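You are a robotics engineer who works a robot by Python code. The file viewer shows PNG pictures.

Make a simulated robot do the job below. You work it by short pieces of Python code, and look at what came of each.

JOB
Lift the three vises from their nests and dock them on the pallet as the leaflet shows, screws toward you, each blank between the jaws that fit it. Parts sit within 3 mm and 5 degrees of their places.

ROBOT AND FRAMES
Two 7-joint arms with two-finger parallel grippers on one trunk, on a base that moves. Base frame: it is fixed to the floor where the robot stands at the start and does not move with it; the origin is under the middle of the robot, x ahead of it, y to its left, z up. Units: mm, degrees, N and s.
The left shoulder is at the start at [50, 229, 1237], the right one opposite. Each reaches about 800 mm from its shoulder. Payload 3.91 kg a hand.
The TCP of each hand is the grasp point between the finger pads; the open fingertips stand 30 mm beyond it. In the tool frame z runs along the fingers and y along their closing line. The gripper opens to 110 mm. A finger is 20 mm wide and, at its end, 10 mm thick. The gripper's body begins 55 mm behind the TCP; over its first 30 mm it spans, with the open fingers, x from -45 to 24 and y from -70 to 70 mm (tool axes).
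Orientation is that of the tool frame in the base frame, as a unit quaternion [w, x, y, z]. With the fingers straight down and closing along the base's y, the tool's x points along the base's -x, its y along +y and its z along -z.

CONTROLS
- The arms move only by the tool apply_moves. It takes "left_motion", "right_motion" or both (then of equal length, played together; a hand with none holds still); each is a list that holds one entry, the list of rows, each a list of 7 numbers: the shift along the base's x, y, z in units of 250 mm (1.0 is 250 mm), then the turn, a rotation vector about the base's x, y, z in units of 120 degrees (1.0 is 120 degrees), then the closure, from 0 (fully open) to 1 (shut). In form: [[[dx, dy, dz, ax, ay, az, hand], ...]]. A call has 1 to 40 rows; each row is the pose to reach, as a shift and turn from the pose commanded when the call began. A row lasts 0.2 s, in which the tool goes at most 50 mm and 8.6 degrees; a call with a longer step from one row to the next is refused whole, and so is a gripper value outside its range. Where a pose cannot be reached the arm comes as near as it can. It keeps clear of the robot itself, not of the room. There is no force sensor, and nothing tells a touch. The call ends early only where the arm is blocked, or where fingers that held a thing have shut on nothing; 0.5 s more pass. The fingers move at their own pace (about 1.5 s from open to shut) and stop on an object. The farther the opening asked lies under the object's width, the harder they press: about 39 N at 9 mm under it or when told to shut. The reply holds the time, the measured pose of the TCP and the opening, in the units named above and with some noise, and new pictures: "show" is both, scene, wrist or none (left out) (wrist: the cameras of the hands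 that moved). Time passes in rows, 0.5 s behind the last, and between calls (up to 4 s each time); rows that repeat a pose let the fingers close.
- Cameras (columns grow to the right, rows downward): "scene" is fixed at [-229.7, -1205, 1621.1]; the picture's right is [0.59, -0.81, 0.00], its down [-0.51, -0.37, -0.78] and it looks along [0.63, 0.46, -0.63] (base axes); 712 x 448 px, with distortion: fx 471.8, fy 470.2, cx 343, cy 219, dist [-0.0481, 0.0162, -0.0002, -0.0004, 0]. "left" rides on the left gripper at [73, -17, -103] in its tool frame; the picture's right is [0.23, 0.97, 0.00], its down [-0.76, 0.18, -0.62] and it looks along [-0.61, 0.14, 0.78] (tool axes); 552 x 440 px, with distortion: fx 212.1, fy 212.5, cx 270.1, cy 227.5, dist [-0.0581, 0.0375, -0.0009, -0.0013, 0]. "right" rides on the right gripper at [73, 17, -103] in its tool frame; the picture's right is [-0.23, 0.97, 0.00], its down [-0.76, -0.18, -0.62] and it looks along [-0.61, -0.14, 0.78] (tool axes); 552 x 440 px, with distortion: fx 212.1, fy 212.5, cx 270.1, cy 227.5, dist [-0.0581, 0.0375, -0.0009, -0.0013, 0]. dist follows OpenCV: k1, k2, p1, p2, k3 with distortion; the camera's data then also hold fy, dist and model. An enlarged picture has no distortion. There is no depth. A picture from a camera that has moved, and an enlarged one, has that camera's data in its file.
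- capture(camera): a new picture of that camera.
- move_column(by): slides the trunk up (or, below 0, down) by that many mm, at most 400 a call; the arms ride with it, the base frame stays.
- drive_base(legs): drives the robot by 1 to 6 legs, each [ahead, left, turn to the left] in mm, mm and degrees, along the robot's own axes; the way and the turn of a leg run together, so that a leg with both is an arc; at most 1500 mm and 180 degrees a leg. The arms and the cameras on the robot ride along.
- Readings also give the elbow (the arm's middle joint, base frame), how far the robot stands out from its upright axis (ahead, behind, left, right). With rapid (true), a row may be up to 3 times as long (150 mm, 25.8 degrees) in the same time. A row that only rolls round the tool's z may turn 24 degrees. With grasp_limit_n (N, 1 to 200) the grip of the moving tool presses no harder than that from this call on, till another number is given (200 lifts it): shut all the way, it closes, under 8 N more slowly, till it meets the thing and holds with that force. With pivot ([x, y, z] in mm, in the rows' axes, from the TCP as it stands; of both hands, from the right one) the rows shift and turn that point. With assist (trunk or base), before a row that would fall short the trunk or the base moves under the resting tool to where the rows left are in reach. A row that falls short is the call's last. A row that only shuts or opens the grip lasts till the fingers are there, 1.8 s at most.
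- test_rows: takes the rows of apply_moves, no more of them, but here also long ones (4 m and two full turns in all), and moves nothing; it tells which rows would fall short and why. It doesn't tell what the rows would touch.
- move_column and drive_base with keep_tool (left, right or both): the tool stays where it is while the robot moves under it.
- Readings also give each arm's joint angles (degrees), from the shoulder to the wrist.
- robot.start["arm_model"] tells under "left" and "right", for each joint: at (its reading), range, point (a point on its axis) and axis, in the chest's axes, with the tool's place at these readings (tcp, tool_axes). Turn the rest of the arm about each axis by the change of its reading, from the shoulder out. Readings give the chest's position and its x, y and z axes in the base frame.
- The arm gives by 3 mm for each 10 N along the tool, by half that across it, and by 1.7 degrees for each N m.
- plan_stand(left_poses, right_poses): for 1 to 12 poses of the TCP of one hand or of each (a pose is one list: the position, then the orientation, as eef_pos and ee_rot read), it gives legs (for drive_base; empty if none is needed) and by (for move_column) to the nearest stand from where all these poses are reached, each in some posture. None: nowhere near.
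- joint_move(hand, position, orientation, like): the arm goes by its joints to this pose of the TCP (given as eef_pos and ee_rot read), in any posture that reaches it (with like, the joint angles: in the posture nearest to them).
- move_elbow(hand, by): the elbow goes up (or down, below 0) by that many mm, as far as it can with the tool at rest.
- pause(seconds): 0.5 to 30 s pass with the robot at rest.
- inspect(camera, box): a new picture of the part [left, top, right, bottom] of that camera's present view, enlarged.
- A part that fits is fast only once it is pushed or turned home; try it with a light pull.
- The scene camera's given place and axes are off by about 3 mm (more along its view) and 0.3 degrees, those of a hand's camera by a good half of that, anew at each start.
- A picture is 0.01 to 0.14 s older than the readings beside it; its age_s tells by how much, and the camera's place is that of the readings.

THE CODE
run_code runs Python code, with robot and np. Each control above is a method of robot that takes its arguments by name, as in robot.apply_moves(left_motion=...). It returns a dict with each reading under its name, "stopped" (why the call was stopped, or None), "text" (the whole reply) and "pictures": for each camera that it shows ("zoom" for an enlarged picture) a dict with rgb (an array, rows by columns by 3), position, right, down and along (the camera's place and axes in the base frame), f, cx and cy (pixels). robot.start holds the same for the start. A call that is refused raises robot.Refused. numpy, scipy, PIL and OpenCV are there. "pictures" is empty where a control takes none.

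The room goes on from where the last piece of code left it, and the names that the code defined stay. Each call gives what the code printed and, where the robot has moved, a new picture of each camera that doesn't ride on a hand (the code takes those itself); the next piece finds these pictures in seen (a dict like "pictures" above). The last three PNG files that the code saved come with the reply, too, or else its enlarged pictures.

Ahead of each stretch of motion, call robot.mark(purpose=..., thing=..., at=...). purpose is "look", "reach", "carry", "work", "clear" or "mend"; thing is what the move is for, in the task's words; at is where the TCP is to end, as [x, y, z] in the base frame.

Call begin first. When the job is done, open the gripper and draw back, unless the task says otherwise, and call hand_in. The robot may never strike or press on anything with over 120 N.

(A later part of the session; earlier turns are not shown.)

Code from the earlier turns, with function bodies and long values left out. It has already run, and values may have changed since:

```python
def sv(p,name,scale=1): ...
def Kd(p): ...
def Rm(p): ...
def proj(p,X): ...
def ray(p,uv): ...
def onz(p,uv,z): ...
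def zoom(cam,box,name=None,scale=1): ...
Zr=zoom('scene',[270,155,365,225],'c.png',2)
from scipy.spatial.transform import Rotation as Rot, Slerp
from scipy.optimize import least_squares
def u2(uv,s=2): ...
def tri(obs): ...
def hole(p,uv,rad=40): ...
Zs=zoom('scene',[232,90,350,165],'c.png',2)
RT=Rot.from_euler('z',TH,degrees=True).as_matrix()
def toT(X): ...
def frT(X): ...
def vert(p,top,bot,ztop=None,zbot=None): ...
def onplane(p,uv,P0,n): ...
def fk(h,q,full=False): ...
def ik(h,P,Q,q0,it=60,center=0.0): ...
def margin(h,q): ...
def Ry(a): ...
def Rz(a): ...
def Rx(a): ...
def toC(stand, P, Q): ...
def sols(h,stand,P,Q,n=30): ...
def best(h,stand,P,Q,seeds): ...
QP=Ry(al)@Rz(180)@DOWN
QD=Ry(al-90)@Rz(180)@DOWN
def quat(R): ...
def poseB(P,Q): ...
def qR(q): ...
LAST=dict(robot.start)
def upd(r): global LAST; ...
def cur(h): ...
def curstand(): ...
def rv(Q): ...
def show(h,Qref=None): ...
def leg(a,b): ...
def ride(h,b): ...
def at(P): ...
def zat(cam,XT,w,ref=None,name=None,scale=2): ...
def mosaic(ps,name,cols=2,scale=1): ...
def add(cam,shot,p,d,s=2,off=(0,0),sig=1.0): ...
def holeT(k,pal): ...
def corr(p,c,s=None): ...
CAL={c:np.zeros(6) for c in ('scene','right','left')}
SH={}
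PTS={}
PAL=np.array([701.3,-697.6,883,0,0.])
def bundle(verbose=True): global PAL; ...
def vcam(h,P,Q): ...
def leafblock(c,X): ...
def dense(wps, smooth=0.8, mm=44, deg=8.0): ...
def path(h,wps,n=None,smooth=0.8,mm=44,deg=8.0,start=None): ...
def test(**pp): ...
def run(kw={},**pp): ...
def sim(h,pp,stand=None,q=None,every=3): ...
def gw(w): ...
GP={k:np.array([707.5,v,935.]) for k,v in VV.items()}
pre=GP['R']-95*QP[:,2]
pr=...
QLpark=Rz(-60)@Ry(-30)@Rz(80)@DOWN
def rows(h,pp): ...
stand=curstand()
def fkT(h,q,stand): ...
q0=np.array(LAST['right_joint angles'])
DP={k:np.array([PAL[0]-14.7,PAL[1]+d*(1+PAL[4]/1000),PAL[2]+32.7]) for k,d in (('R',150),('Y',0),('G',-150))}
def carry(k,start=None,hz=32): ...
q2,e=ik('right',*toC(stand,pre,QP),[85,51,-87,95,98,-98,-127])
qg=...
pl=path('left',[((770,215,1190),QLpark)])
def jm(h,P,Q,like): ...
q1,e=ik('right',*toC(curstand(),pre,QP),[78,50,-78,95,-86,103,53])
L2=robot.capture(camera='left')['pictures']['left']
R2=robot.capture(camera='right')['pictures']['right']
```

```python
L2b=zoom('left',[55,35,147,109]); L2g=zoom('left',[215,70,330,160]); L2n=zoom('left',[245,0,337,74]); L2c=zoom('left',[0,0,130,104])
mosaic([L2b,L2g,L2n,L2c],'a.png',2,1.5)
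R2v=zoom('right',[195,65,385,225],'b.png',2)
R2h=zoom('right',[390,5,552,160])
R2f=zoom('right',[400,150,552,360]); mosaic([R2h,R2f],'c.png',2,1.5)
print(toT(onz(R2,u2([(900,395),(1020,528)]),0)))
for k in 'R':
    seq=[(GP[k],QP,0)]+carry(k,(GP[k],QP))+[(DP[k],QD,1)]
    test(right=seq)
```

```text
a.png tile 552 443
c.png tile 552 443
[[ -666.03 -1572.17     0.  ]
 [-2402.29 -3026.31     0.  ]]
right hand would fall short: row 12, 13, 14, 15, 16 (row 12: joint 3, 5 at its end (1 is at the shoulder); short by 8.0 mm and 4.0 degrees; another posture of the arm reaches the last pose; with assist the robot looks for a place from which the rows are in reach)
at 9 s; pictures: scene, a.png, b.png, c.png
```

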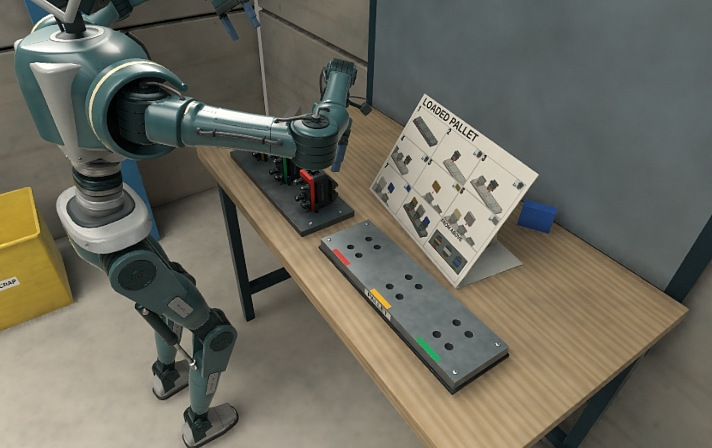

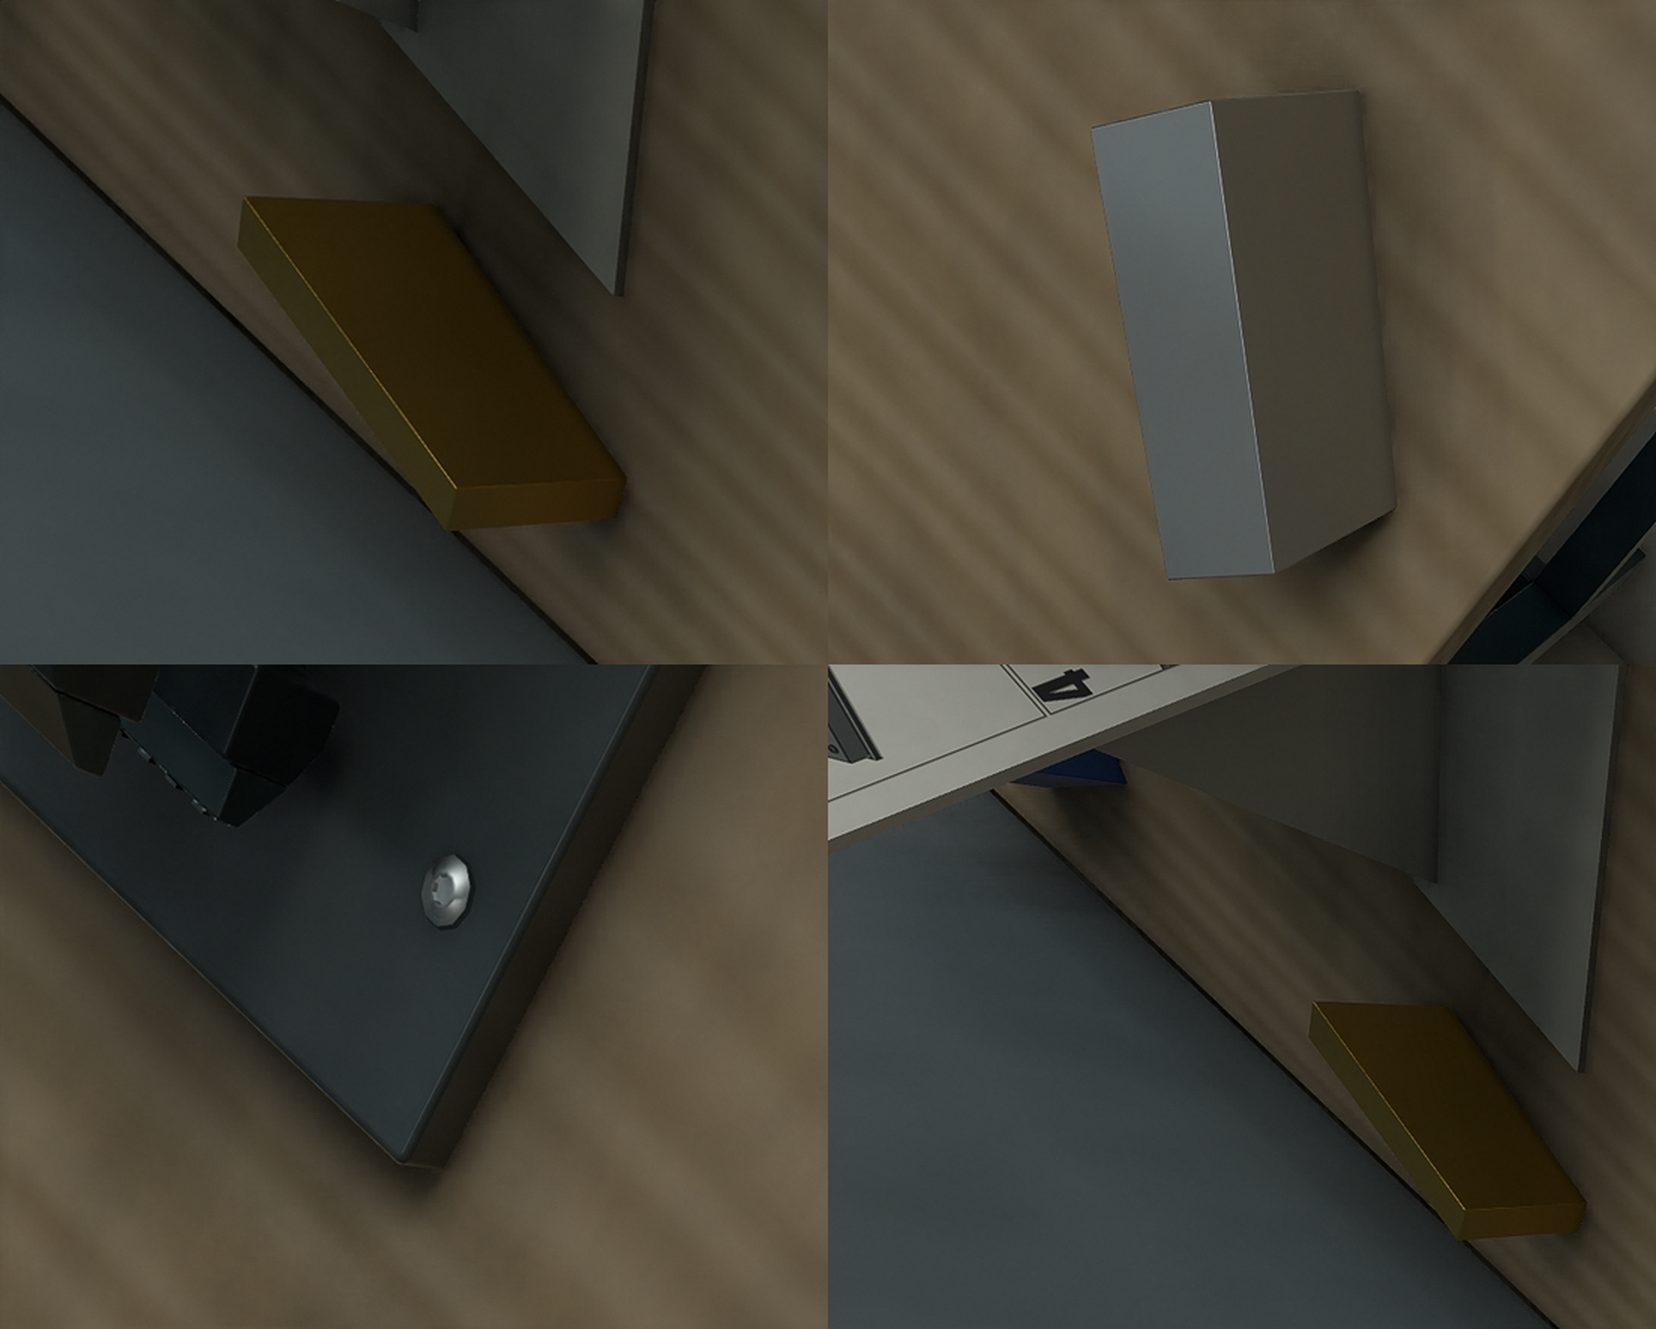

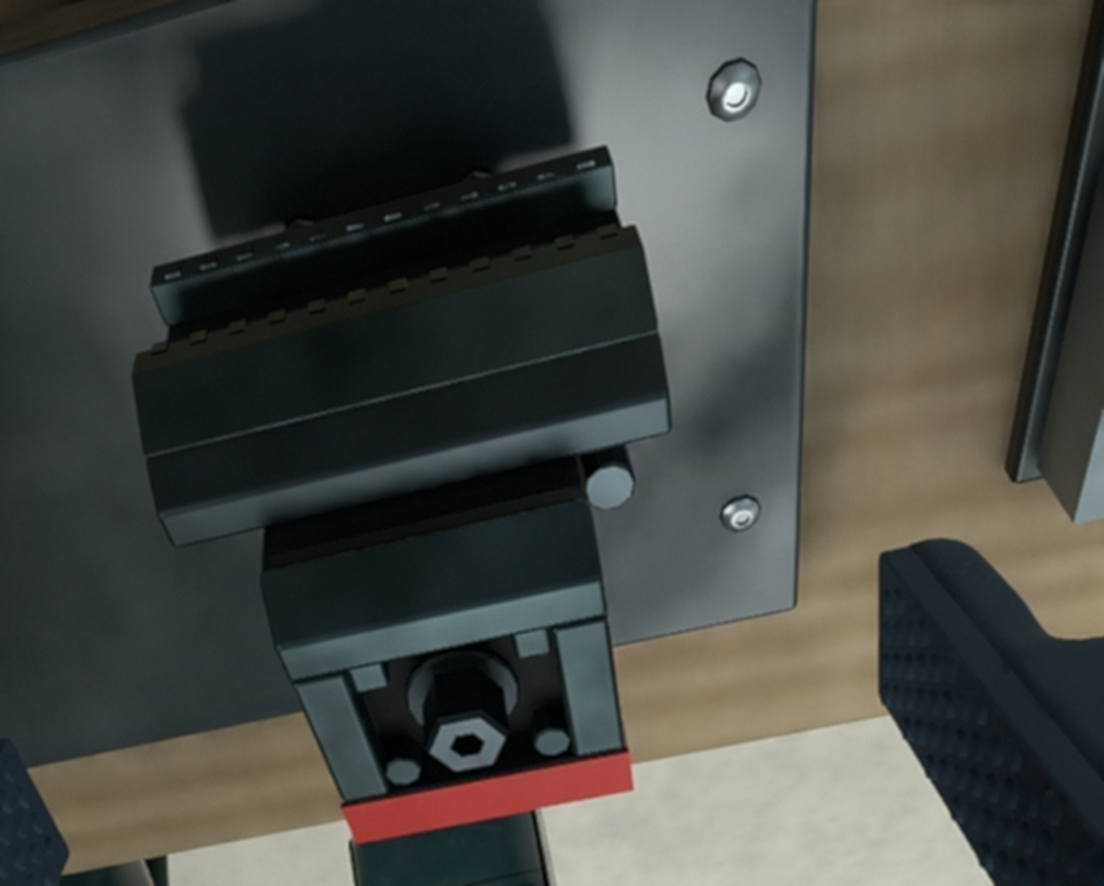

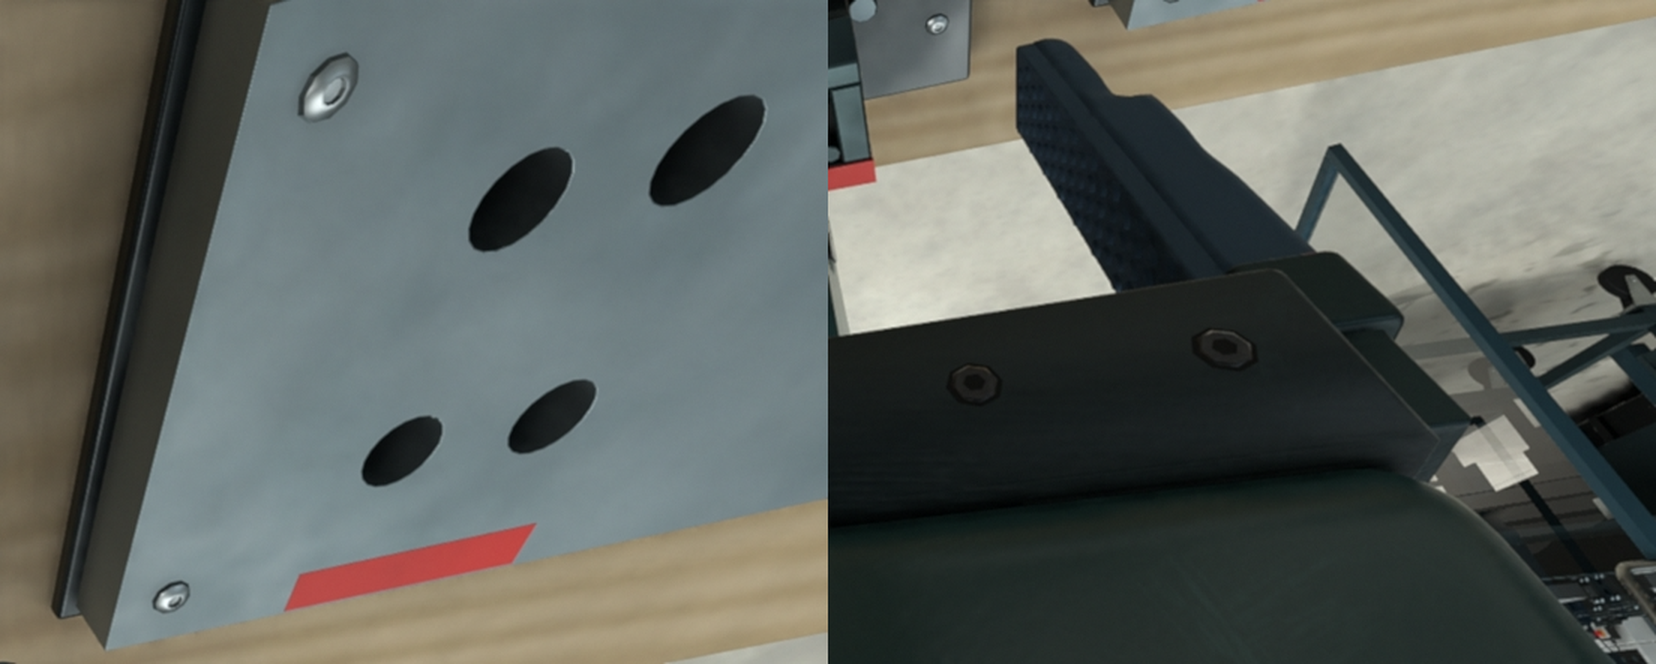

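```python
def addholes(cam,shot,p,ks,rad=55):
    for k in ks:
        g=proj(corr(p,CAL[cam]),frT(holeT('H'+k,PAL)))[0]; c,_=hole(p,g,rad); print(k,c-g,end='; ')
        add(cam,shot,p,{'H'+k:c},1,sig=0.7)
    print()
addholes('right','r2',R2h,['Rnl','Rnr','Rfl','Rfr'])
add('right','r2',R2v,{'Rhex':(467,744),'Rbr':(634,790),'Rbl':(355,842),'Rbr2':(627,751),'Rbl2':(341,804),'Nfr':(736,94),'Nnr':(741,518)})
add('left','l2',L2g,{'Ga':(1092,128),'Gb':(1211,101),'Gc':(1275,573),'Gd':(1168,579),'Gb0':(1358,91)},1.5,(828,0))
add('scene',None,Zs,{'Gb':(607,339),'Ga':(722,352),'Gd':(832,192),'Gb0':(628,591)})
bundle()
for n in ['Rhex','Rul','Rur','Rdl','Rdr','Ghex','Yhex','Ga','Gb','Gd','Gb0']: print(n,PTS[n])
c=corr(L2b,CAL['left'],SH['l2'])
for t,b in [((245,197),(435,204)),((457,488),(628,479)),((447,531),(617,518))]: print('brass',toT(vert(c,np.array(t)*2/1.5,np.array(b)*2/1.5,zbot=850.5)))
print('foot',toT(onz(c,u2([(622,296),(417,30)],1.5),851)))
k='R'; a=GP[k]; b=DP[k]
for yw in (15,25,35,45):
  for pit in (-40,-55,-70):
    pp=path('right',[(a+[0,0,55],QP,1),([a[0],a[1]-10,1010],Ry(-5)@QP,1),([b[0]+10,b[1]+30,1010],Rz(yw)@Ry(pit)@QP,1),(b+[0,0,60],QD,1),(b+[0,0,32],QD,1)],start=(a,QP))
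    print(yw,pit,len(pp),end=' '); test(right=[(a,QP,0)]+pp+[(b,QD,1)])
```

```text
Rnl [ 3.02 -2.82]; Rnr [ 2.96 -2.8 ]; Rfl [ 4.08 -3.61]; Rfr [ 4.02 -3.59]; 
rms 0.46800164247172193 PAL [ 703.88 -701.68  880.25   -0.03   -0.95] +- [0.65 0.67 0.69 0.08 1.41]
{'scene': array([-2.06,  1.89, -2.95,  0.07, -0.32,  0.08]), 'right': array([ 1.23, -0.6 ,  2.32, -0.13,  0.06,  0.25]), 'left': array([ 0.55,  0.53,  2.32,  0.05, -0.05, -0.02])}
{'l0': array([-0.06, -0.12,  0.04, -0.03, -0.  , -0.02]), 'l1': array([ 0.39, -0.04, -0.04, -0.  , -0.05,  0.01]), 'r0': array([ 0.13, -0.01, -0.19, -0.06,  0.  ,  0.06]), 'r1': array([-0.35, -0.34,  0.15, -0.02,  0.08, -0.04]), 'l2': array([-0.2 ,  0.12, -0.14,  0.03,  0.04, -0.01]), 'r2': array([ 0.21,  0.38,  0.21,  0.01,  0.02, -0.04])}
Rhex [ 698.75 -332.38  976.33]
Rul [ 652.01 -315.15  946.21]
Rur [ 652.06 -349.    946.24]
Rdl [ 652.15 -315.29  894.01]
Rdr [ 652.02 -349.19  894.04]
Ghex [ 698.82 -182.99  976.31]
Yhex [699.06 -32.84 975.89]
Ga [830.94  34.33 925.56]
Gb [808.22  57.97 925.5 ]
Gd [904.76 105.7  925.24]
Gb0 [808.22  57.94 848.27]
brass [[1090.88 -444.31  850.5 ]
 [1091.18 -444.12  904.5 ]]
brass [[1120.54 -360.4   850.5 ]
 [1120.36 -360.54  904.46]]
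brass [[1137.62 -365.63  850.5 ]
 [1137.74 -365.54  905.21]]
foot [[1064.08 -361.69  851.  ]
 [1043.85 -445.7   851.  ]]
15 -40 15 right hand would fall short: row 15, 16, 17 (row 15: joint 3, 5 at its end (1 is at the shoulder); short by 17.0 mm and 6.0 degrees; another posture of the arm reaches the last pose; with assist the robot looks for a place from which the rows are in reach)
15 -55 15 right hand would fall short: row 15, 16, 17 (row 15: joint 3, 5 at its end (1 is at the shoulder); short by 18.0 mm and 6.0 degrees; another posture of the arm reaches the last pose; with assist the robot looks for a place from which the rows are in reach)
15 -70 15 right hand would fall short: row 15, 16, 17 (row 15: joint 3, 5 at its end (1 is at the shoulder); short by 22.0 mm and 6.0 degrees; another posture of the arm reaches the last pose; with assist the robot looks for a place from which the rows are in reach)
25 -40 15 right hand would fall short: row 15, 16, 17 (row 15: joint 3, 5 at its end (1 is at the shoulder); short by 14.0 mm and 6.0 degrees; another posture of the arm reaches the last pose; with assist the robot looks for a place from which the rows are in reach)
25 -55 15 right hand would fall short: row 15, 16, 17 (row 15: joint 3, 5 at its end (1 is at the shoulder); short by 15.0 mm and 6.0 degrees; another posture of the arm reaches the last pose; with assist the robot looks for a place from which the rows are in reach)
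25 -70 16 right hand would fall short: row 16, 17, 18 (row 16: joint 3, 5 at its end (1 is at the shoulder); short by 19.0 mm and 6.0 degrees; another posture of the arm reaches the last pose; with assist the robot looks for a place from which the rows are in reach)
35 -40 17 right hand would fall short: row 17, 18, 19 (row 17: joint 3, 5 at its end (1 is at the shoulder); short by 14.0 mm and 6.0 degrees; another posture of the arm reaches the last pose; with assist the robot looks for a place from which the rows are in reach)
35 -55 17 every row is in reach
35 -70 17 every row is in reach
45 -40 18 right hand would fall short: row 18, 19, 20 (row 18: joint 3, 5 at its end (1 is at the shoulder); short by 13.0 mm and 6.0 degrees; another posture of the arm reaches the last pose; with assist the robot looks for a place from which the rows are in reach)
45 -55 18 every row is in reach
45 -70 19 every row is in reach
at 9 s; pictures: scene
```

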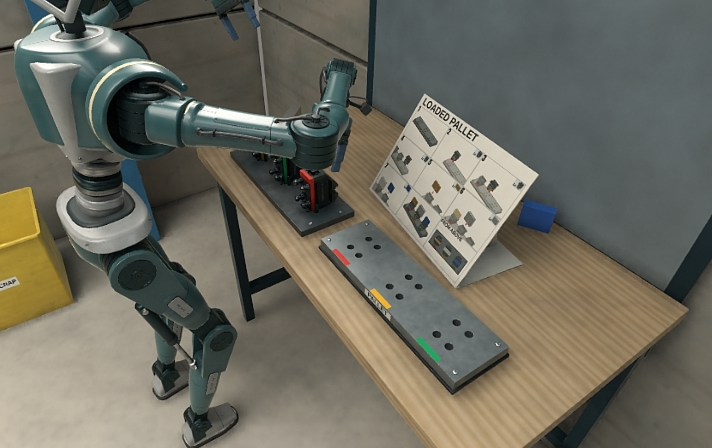

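```python
VV={'R':-332.2,'G':-182.8,'Y':-32.9}
GP={k:np.array([707.5,v,934.8]) for k,v in VV.items()}
def setDP():
    global DP
    DP={k:Rz(PAL[3])@np.array([-14.7,d,32.5])+PAL[:3] for k,d in (('R',150),('Y',0),('G',-150))}
setDP()
robot.mark(purpose='reach',thing='red vise',at=at(GP['R']))
pp=path('right',[(GP['R'],QP,gw(88))],mm=30)
run(right=pp)
R3=robot.capture(camera='right')['pictures']['right']; sv(R3,'a.png',2)
zat('scene',(700,-340,935),118,name='b.png')
```

```text
right T [ 706.09 -331.48  936.4 ] ('roterr', array([-0.13,  0.17, -0.02])) w 88.1 q [ 69.   51.5 -83.2  97.5 -92.1  91.1  53.5] elbow [ 566. -560. 1162.] stand [ 259.29 -139.44    7.93 1238.6 ] t 10.7
   off aim [-1.41  0.72  1.6 ]
["right joints allow a turn about the tool's z of: [120.0, -220.0]"]
at 11 s; pictures: scene, a.png, b.png
```

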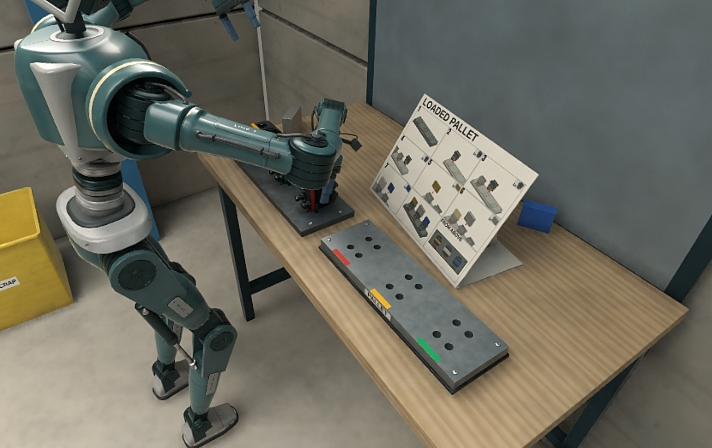

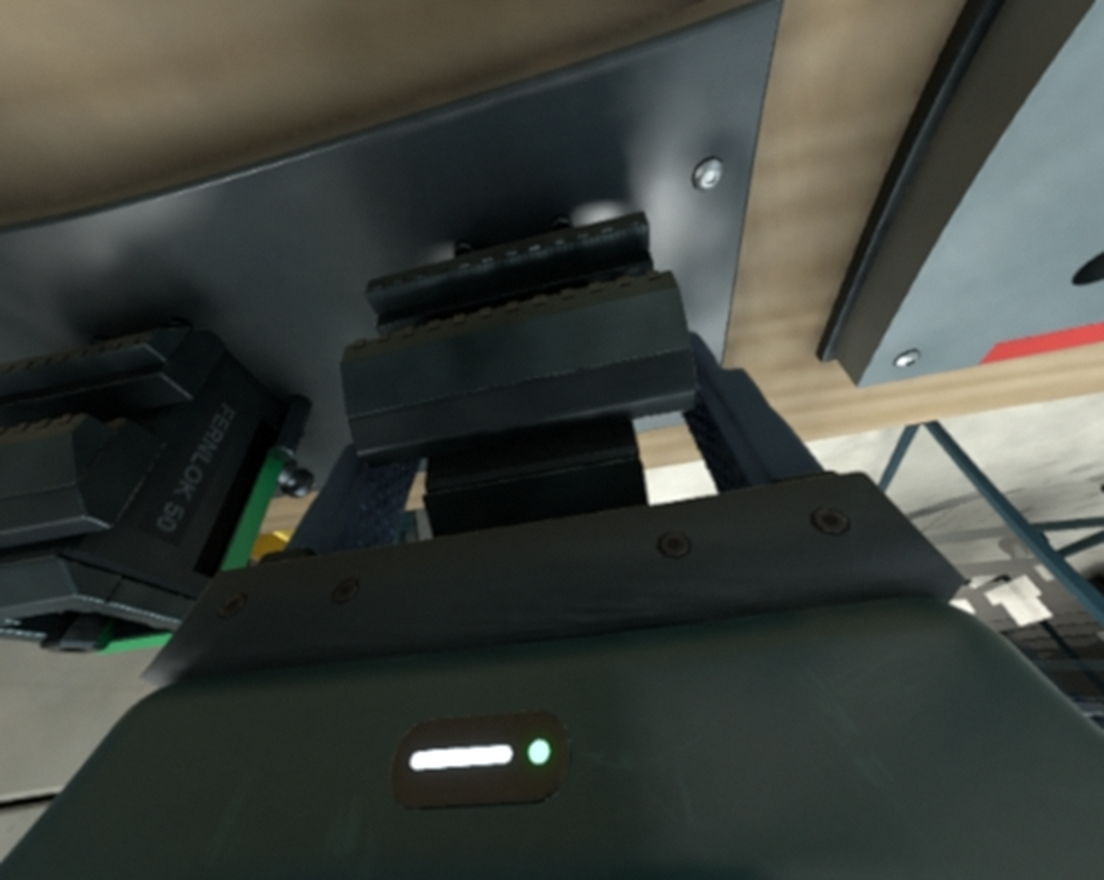

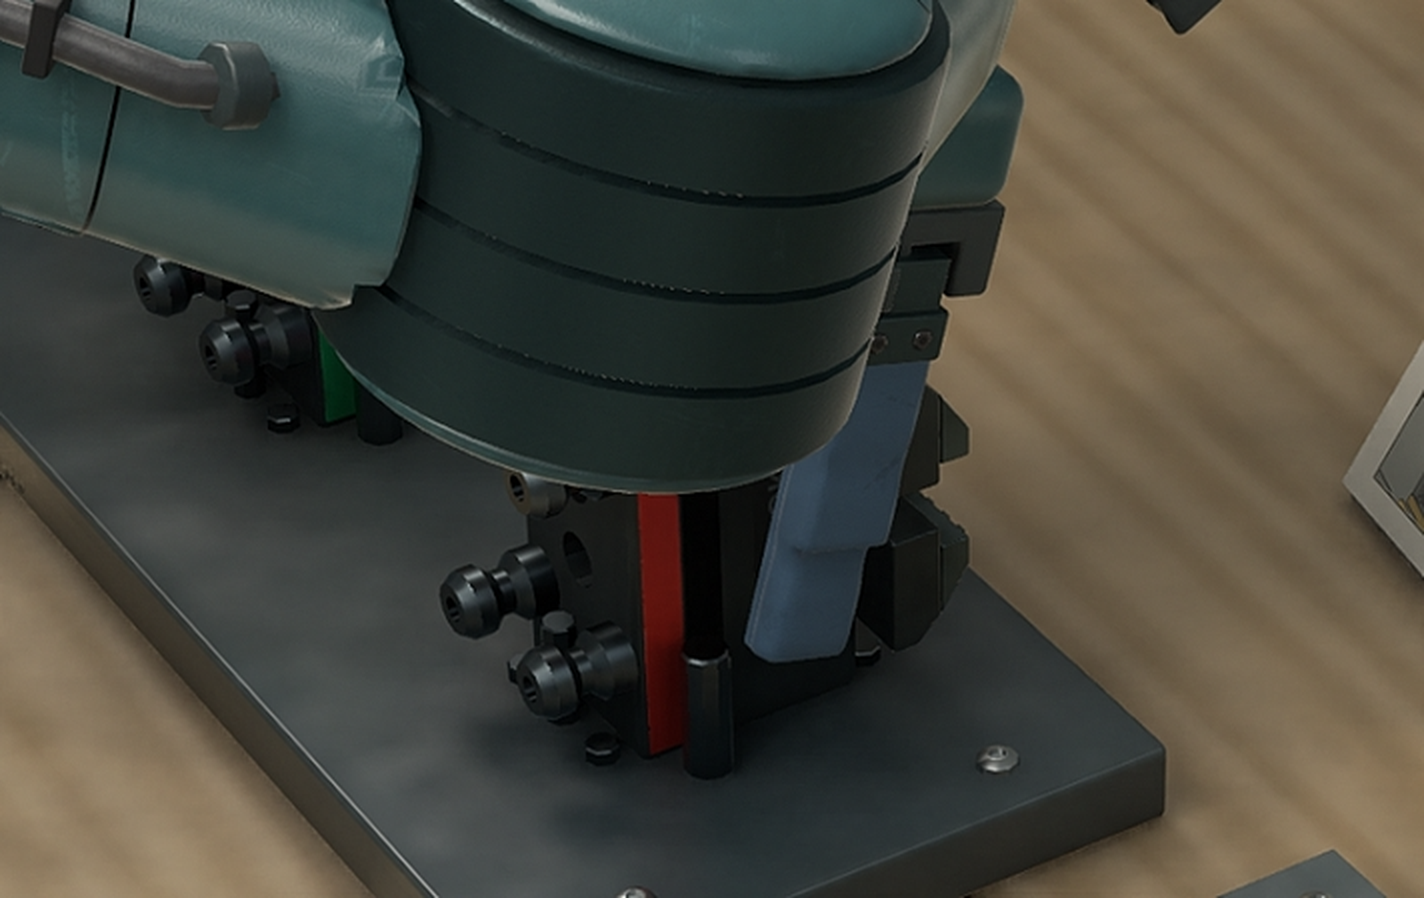

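```python
def Rv(w): return Rot.from_rotvec(np.radians(w)).as_matrix()
CMD={'right':(GP['R']-[1.2,-0.63,-0.36],Rv([0.08,0.17,0.14])@QP),'left':(np.array([770.5,215,1190.]),QLpark)}
_path=path
def path(h,wps,start=None,**k): return _path(h,wps,start=start or CMD[h],**k)
def rows(h,pp):
    P,Q=CMD[h]; out=[]; last=np.zeros(3)
    for p,q,g in pp:
        w=rv(q@Q.T); a=np.linalg.norm(w)
        if a>90:
            w2=w*(1-360/a)
            if np.linalg.norm(w2-last)<np.linalg.norm(w-last): w=w2
        last=w; out.append([float(x) for x in np.r_[frT(p-P)/250,frT(w)/120,g]])
    return [out]
_run=run
def run(kw={},**pp):
    r=_run(kw,**pp)
    for h,p in pp.items(): CMD[h]=cur(h) if r['stopped'] else (p[-1][0].copy(),p[-1][1].copy())
    return r
_jm=jm
def jm(h,P,Q,like):
    r=_jm(h,P,Q,like); CMD[h]=cur(h) if r['stopped'] else (np.array(P,float),Q); return r
def grip(h,g,**kw): return run(kw,**{h:[(CMD[h][0],CMD[h][1],g)]})
grip('right',1.0)
GM=cur('right')
R4=zoom('right',[160,90,370,280],'a.png',2)
S4=zat('scene',(700,-340,935),118,name='b.png')
```

```text
right T [ 705.76 -333.42  935.2 ] ('roterr', array([-0.07, -0.1 , -0.17])) w 49.9 q [ 68.9  51.6 -83.1  97.5 -92.1  91.1  53.4] elbow [ 566. -560. 1162.] stand [ 259.2  -139.48    7.93 1238.6 ] t 12.0
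   off aim [-0.54 -1.85  0.04]
["right joints allow a turn about the tool's z of: [120.0, -220.0]"]
at 12 s; pictures: scene, a.png, b.png
```

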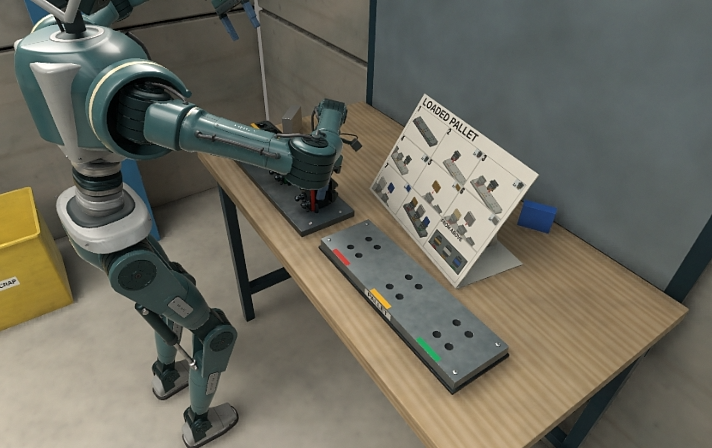

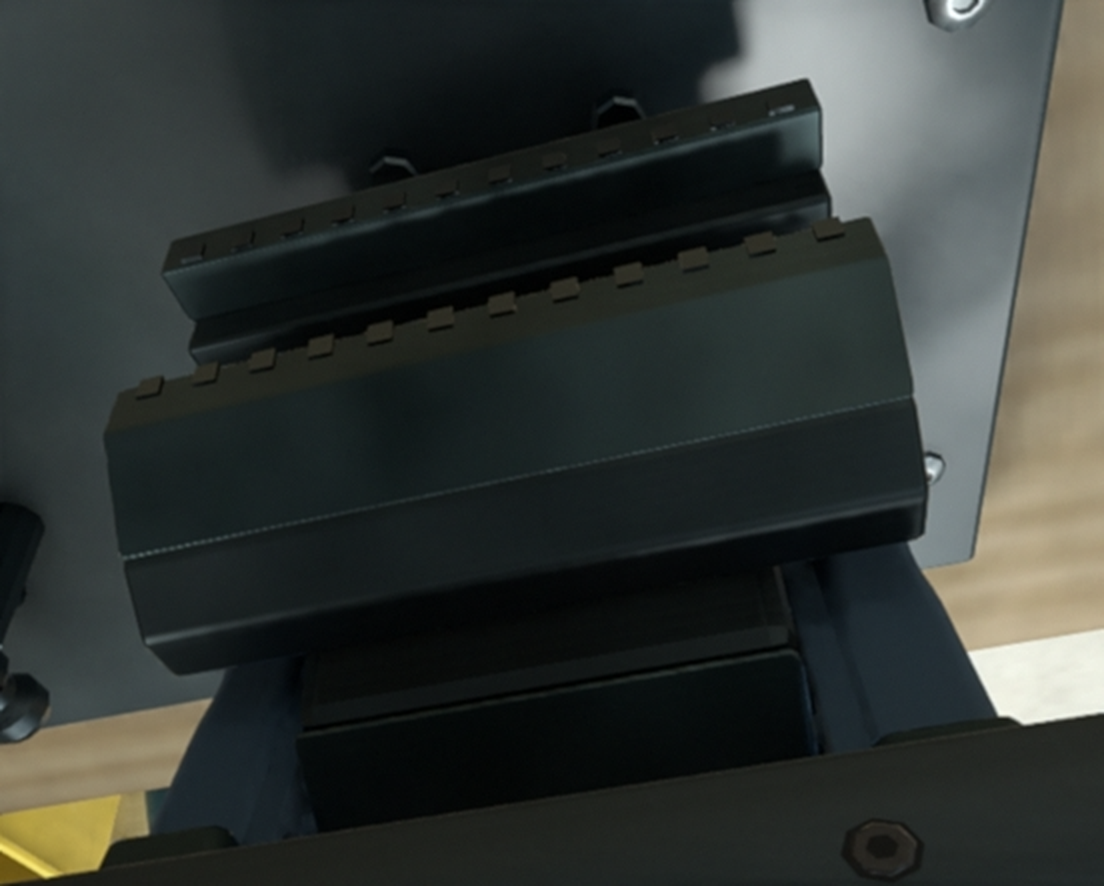

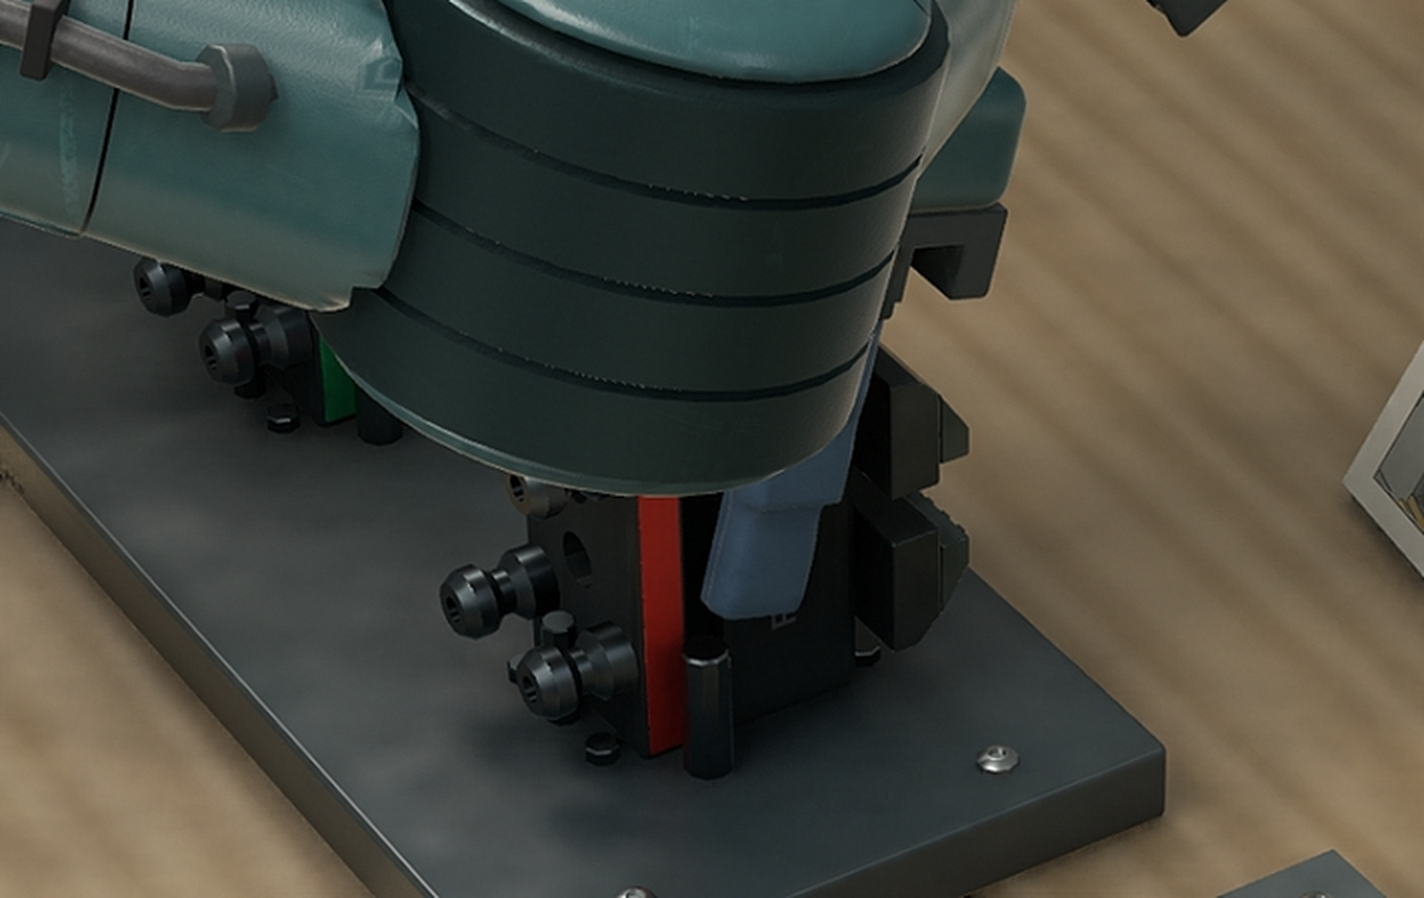

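```python
robot.mark(purpose='carry',thing='red vise',at=at(DP['R']))
a=np.array([706.3,-332.6,935.2])
run(right=path('right',[(a+[0,0,10],QP,1),(a+[0,0,70],QP,1)],mm=25))
R5=zoom('right',[160,90,370,280])
mosaic([R4,R5],'a.png',2,1.5)
```

```text
right T [ 705.67 -332.07 1005.5 ] ('roterr', array([ 0.01,  0.07, -0.03])) w 49.9 q [ 76.8  53.6 -81.1 101.7 -85.7  98.2  56.4] elbow [ 568. -568. 1194.] stand [ 261.4  -140.45    7.93 1236.7 ] t 14.4
   off aim [-0.63  0.53  0.3 ]
["right joints allow a turn about the tool's z of: [110.0, -220.0]"]
a.png tile 552 443
at 14 s; pictures: scene, a.png
```

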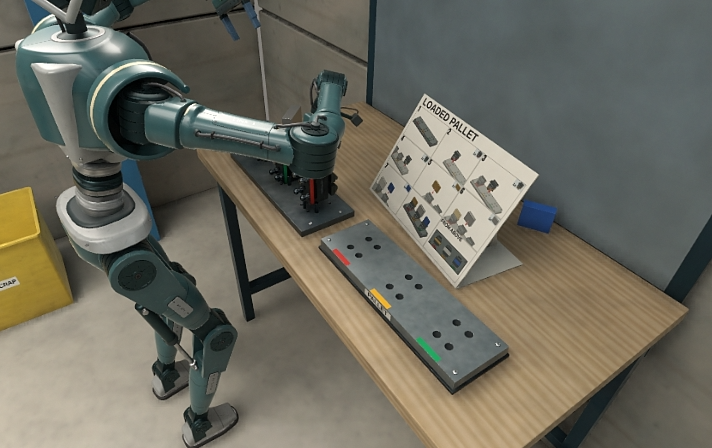

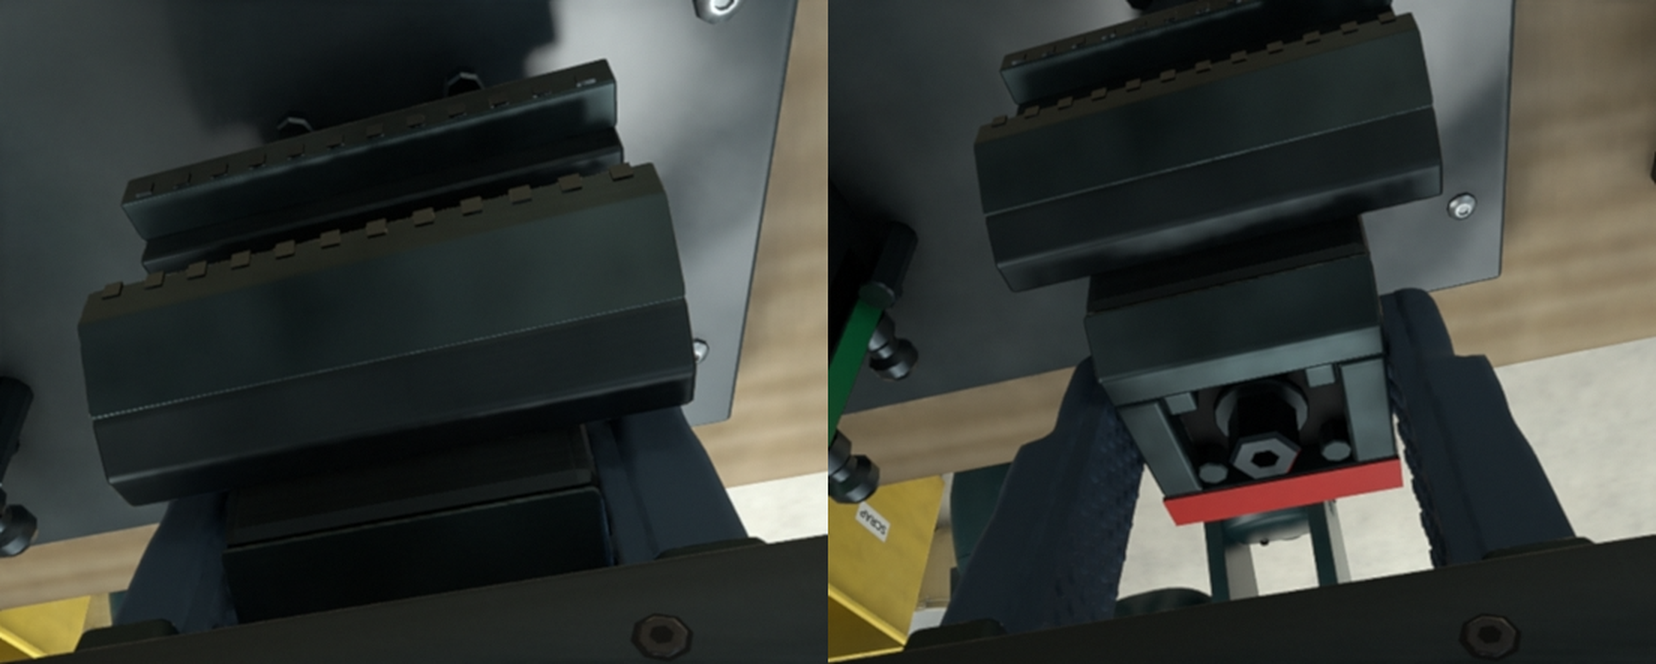

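```python
S5=zat('scene',(700,-340,935),118,name='a.png')
R6=zoom('right',[160,90,370,280],'b.png',2)
c=corr(R5,CAL['right'])
print(toT(onplane(c,u2([(1265-828,459)],1.5),frT([698.75,0,0]),RT[:,0])))
print(toT(onplane(c,u2([(1176-828,526),(1402-828,486)],1.5),frT([674.4,0,0]),RT[:,0])))
print(LAST['text'])
```

```text
[[ 698.75 -333.02 1002.05]]
[[ 674.4  -308.3   996.24]
 [ 674.4  -357.21  996.  ]]
clock: 14.4
left_eef_pos: [799.3, -77.3, 1190.2]
left_ee_rot: [0.04, 0.007, 0.967, -0.252]
left_width: 109.9
left_joint angles: [98.6, 52.9, -81.1, 76.1, -68.3, 84.9, -142.0]
left_elbow: [542.0, 173.5, 1269.3]
right_eef_pos: [539.8, -562.9, 1005.5]
right_ee_rot: [-0.024, 0.975, -0.181, -0.129]
right_width: 49.9
right_joint angles: [76.8, 53.6, -81.1, 101.7, -85.7, 98.2, 56.4]
right_elbow: [326.4, -733.5, 1194.1]
right joints allow a turn about the tool's z of: [110.0, -220.0]
trunk travel left (down, up): [-457.0, 46.0]
robot x, y, heading: [198.0, -224.0, -13.1]
stands out: [593.0, 295.0, 526.0, 533.0]
chest position: [193.7, -224.8, 1236.7]
chest axes: [[0.9741, -0.2261, -0.0015], [0.2261, 0.9741, 0.0008], [0.0012, -0.0011, 1.0]]
at 14 s; pictures: a.png, b.png
```

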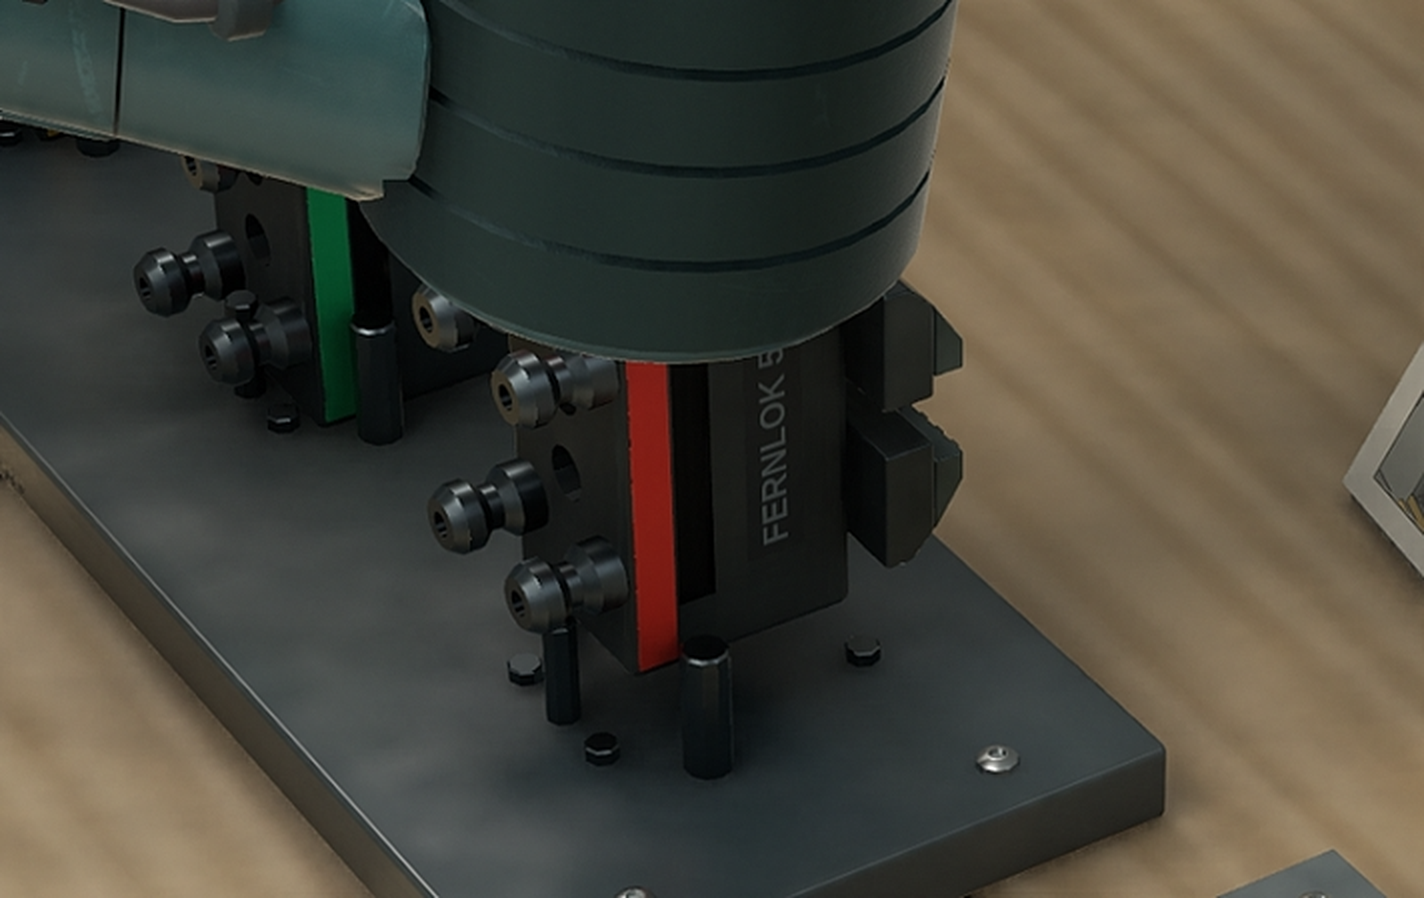

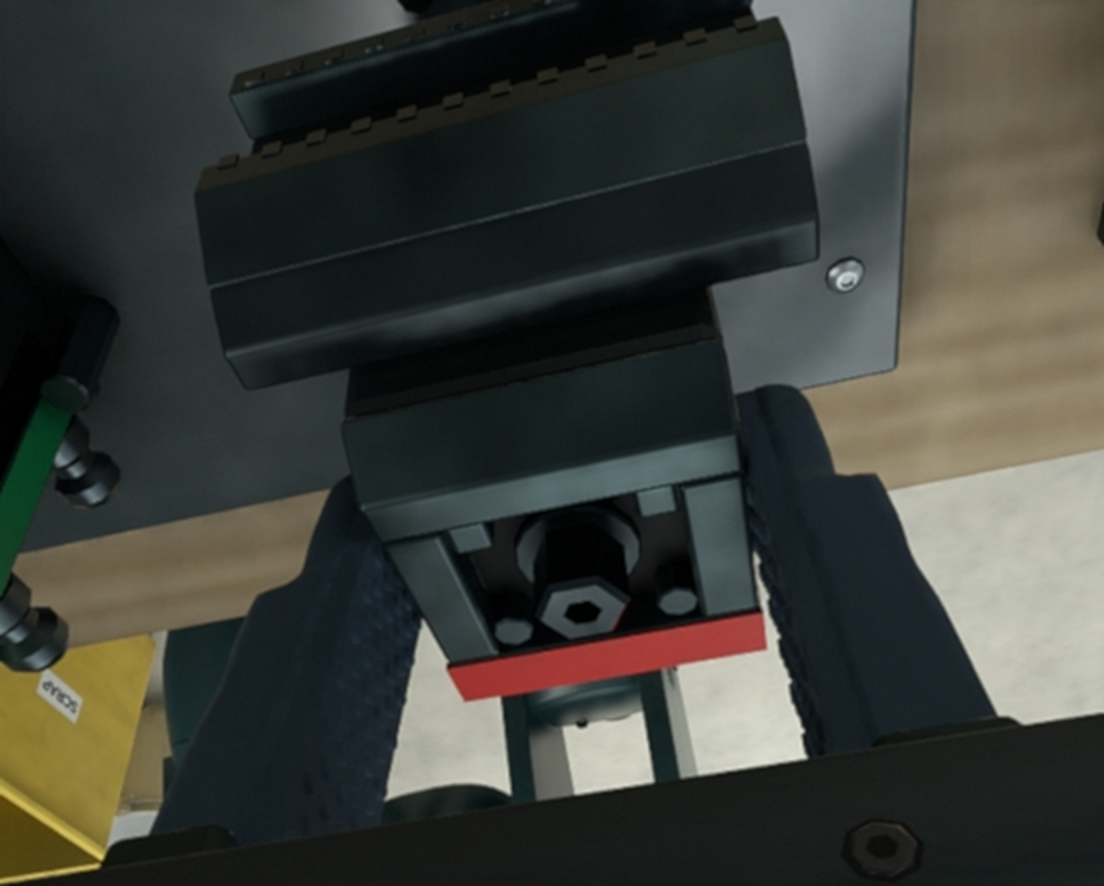

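```python
# vise model in nest axes, origin at the middle of the base face
VM={'ul':(-23,17,26),'ur':(-23,-17,26),'dl':(-23,17,-26),'dr':(-23,-17,-26),'hex':(23.7,0,56.2),'bl':(-0.55,25.55,50.1),'br':(-0.55,-25.55,50.1),'bl2':(9.4,25.55,50),'br2':(9.4,-25.55,50)}
def fitpose(obs,P,Q,model=None,verbose=True):
    model=model or VM
    def res(x):
        R=Rv(x[3:])@Q
        return np.concatenate([(proj(c,frT(np.array([model[k] for k in d],float)@R.T+x[:3]))-u2(list(d.values()),s)).ravel() for c,d,s in obs]+[x[3:]/20])
    r=least_squares(res,np.r_[P,0,0,0])
    if verbose: print('pose',r.x,'rms',np.sqrt(np.mean(r.fun**2)))
    return r.x
def cs_(p): return corr(p,CAL['scene'])
def cr_(p): return corr(p,CAL['right'])
def cl_(p): return corr(p,CAL['left'])
fitpose([(cs_(Zr),{'ul':(413,352),'ur':(497,434),'dl':(429,565),'dr':(511,650),'hex':(657,193)},2),(corr(R2v,CAL['right'],SH['r2']),{'hex':(467,744),'br':(634,790),'bl':(355,842),'br2':(627,751),'bl2':(341,804)},2)],[675,-332,920],np.eye(3))
fitpose([(cs_(S5),{'ul':(425,317),'ur':(505,397),'dl':(439,523),'dr':(518,603)},2),(cr_(R6),{'hex':(582,612),'br':(766,649),'bl':(464,701),'br2':(761,612),'bl2':(447,665)},2)],[675,-332,945],np.eye(3))
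print(fkT('right',np.array(LAST['right_joint angles']),curstand())[0], fkT('right',np.array([68.9,51.6,-83.1,97.5,-92.1,91.1,53.4]),(259.2,-139.48,7.93,1238.6))[0],fkT('right',np.array([69.,51.5,-83.2,97.5,-92.1,91.1,53.5]),(259.29,-139.44,7.93,1238.6))[0])
c=cs_(S5)
for t,b in [((707,647),(710,763)),((602,742),(602,755)),((863,645),(863,657)),((525,662),(525,675)),((560,620),(564,712))]: print('pin',toT(vert(c,t,b,zbot=868.3)))
```

```text
pose [ 674.65 -332.83  920.53   -0.6     0.42   -0.06] rms 0.6634146901844731
pose [ 672.76 -333.1   943.94   -0.63   -0.4     0.47] rms 1.2161648451440723
[ 706.75 -333.09 1006.83] [ 705.84 -332.37  936.43] [ 706.01 -331.69  936.58]
pin [[ 687.06 -363.65  868.3 ]
 [ 687.33 -363.8   899.49]]
pin [[ 668.87 -348.61  868.3 ]
 [ 669.01 -348.68  871.84]]
pin [[ 734.91 -349.09  868.3 ]
 [ 734.94 -349.11  871.61]]
pin [[ 668.88 -314.51  868.3 ]
 [ 669.04 -314.59  871.86]]
pin [[ 669.5  -330.83  868.3 ]
 [ 669.76 -330.97  893.22]]
at 14 s; pictures: none, as the robot has not moved
```

```python
Sb0=zoom('scene',[160,0,278,75]); Sb1=zoom('scene',[40,130,158,205])
robot.mark(purpose='mend',thing='red vise',at=at(CMD['right'][0]+[2,0,-24]))
p0=CMD['right'][0].copy()
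run(right=[(p0+d,QP,1) for d in ([2,0,0],[2,0,-3],[2,0,-8],[2,0,-12],[2,0,-14])])
print(LAST['text'])
R7=zoom('right',[160,90,370,280],'b.png',2); S7=zat('scene',(700,-340,935),118,name='a.png')
```

```text
right T [ 706.93 -332.55  990.7 ] ('roterr', array([-0.01,  0.19, -0.03])) w 49.9 q [ 75.3  53.1 -81.8 100.5 -86.9  96.7  55.5] elbow [ 566. -564. 1190.] stand [ 261.34 -140.58    7.93 1236.7 ] t 15.6
   off aim [-1.37  0.05 -0.5 ]
["right joints allow a turn about the tool's z of: [110.0, -220.0]"]
clock: 15.6
left_eef_pos: [799.2, -77.3, 1190.2]
left_ee_rot: [0.04, 0.007, 0.967, -0.252]
left_width: 109.9
left_joint angles: [98.6, 52.9, -81.1, 76.1, -68.3, 84.9, -142.0]
left_elbow: [542.0, 173.5, 1269.3]
right_eef_pos: [540.8, -563.8, 990.7]
right_ee_rot: [-0.024, 0.975, -0.181, -0.13]
right_width: 49.9
right_joint angles: [75.3, 53.1, -81.8, 100.5, -86.9, 96.7, 55.5]
right_elbow: [326.1, -729.4, 1190.3]
right joints allow a turn about the tool's z of: [110.0, -220.0]
trunk travel left (down, up): [-457.0, 46.0]
robot x, y, heading: [197.9, -224.0, -13.1]
stands out: [593.0, 295.0, 526.0, 532.0]
chest position: [193.6, -224.9, 1236.7]
chest axes: [[0.9741, -0.2261, -0.0014], [0.2261, 0.9741, 0.0009], [0.0012, -0.0012, 1.0]]
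at 16 s; pictures: scene, b.png, a.png
```

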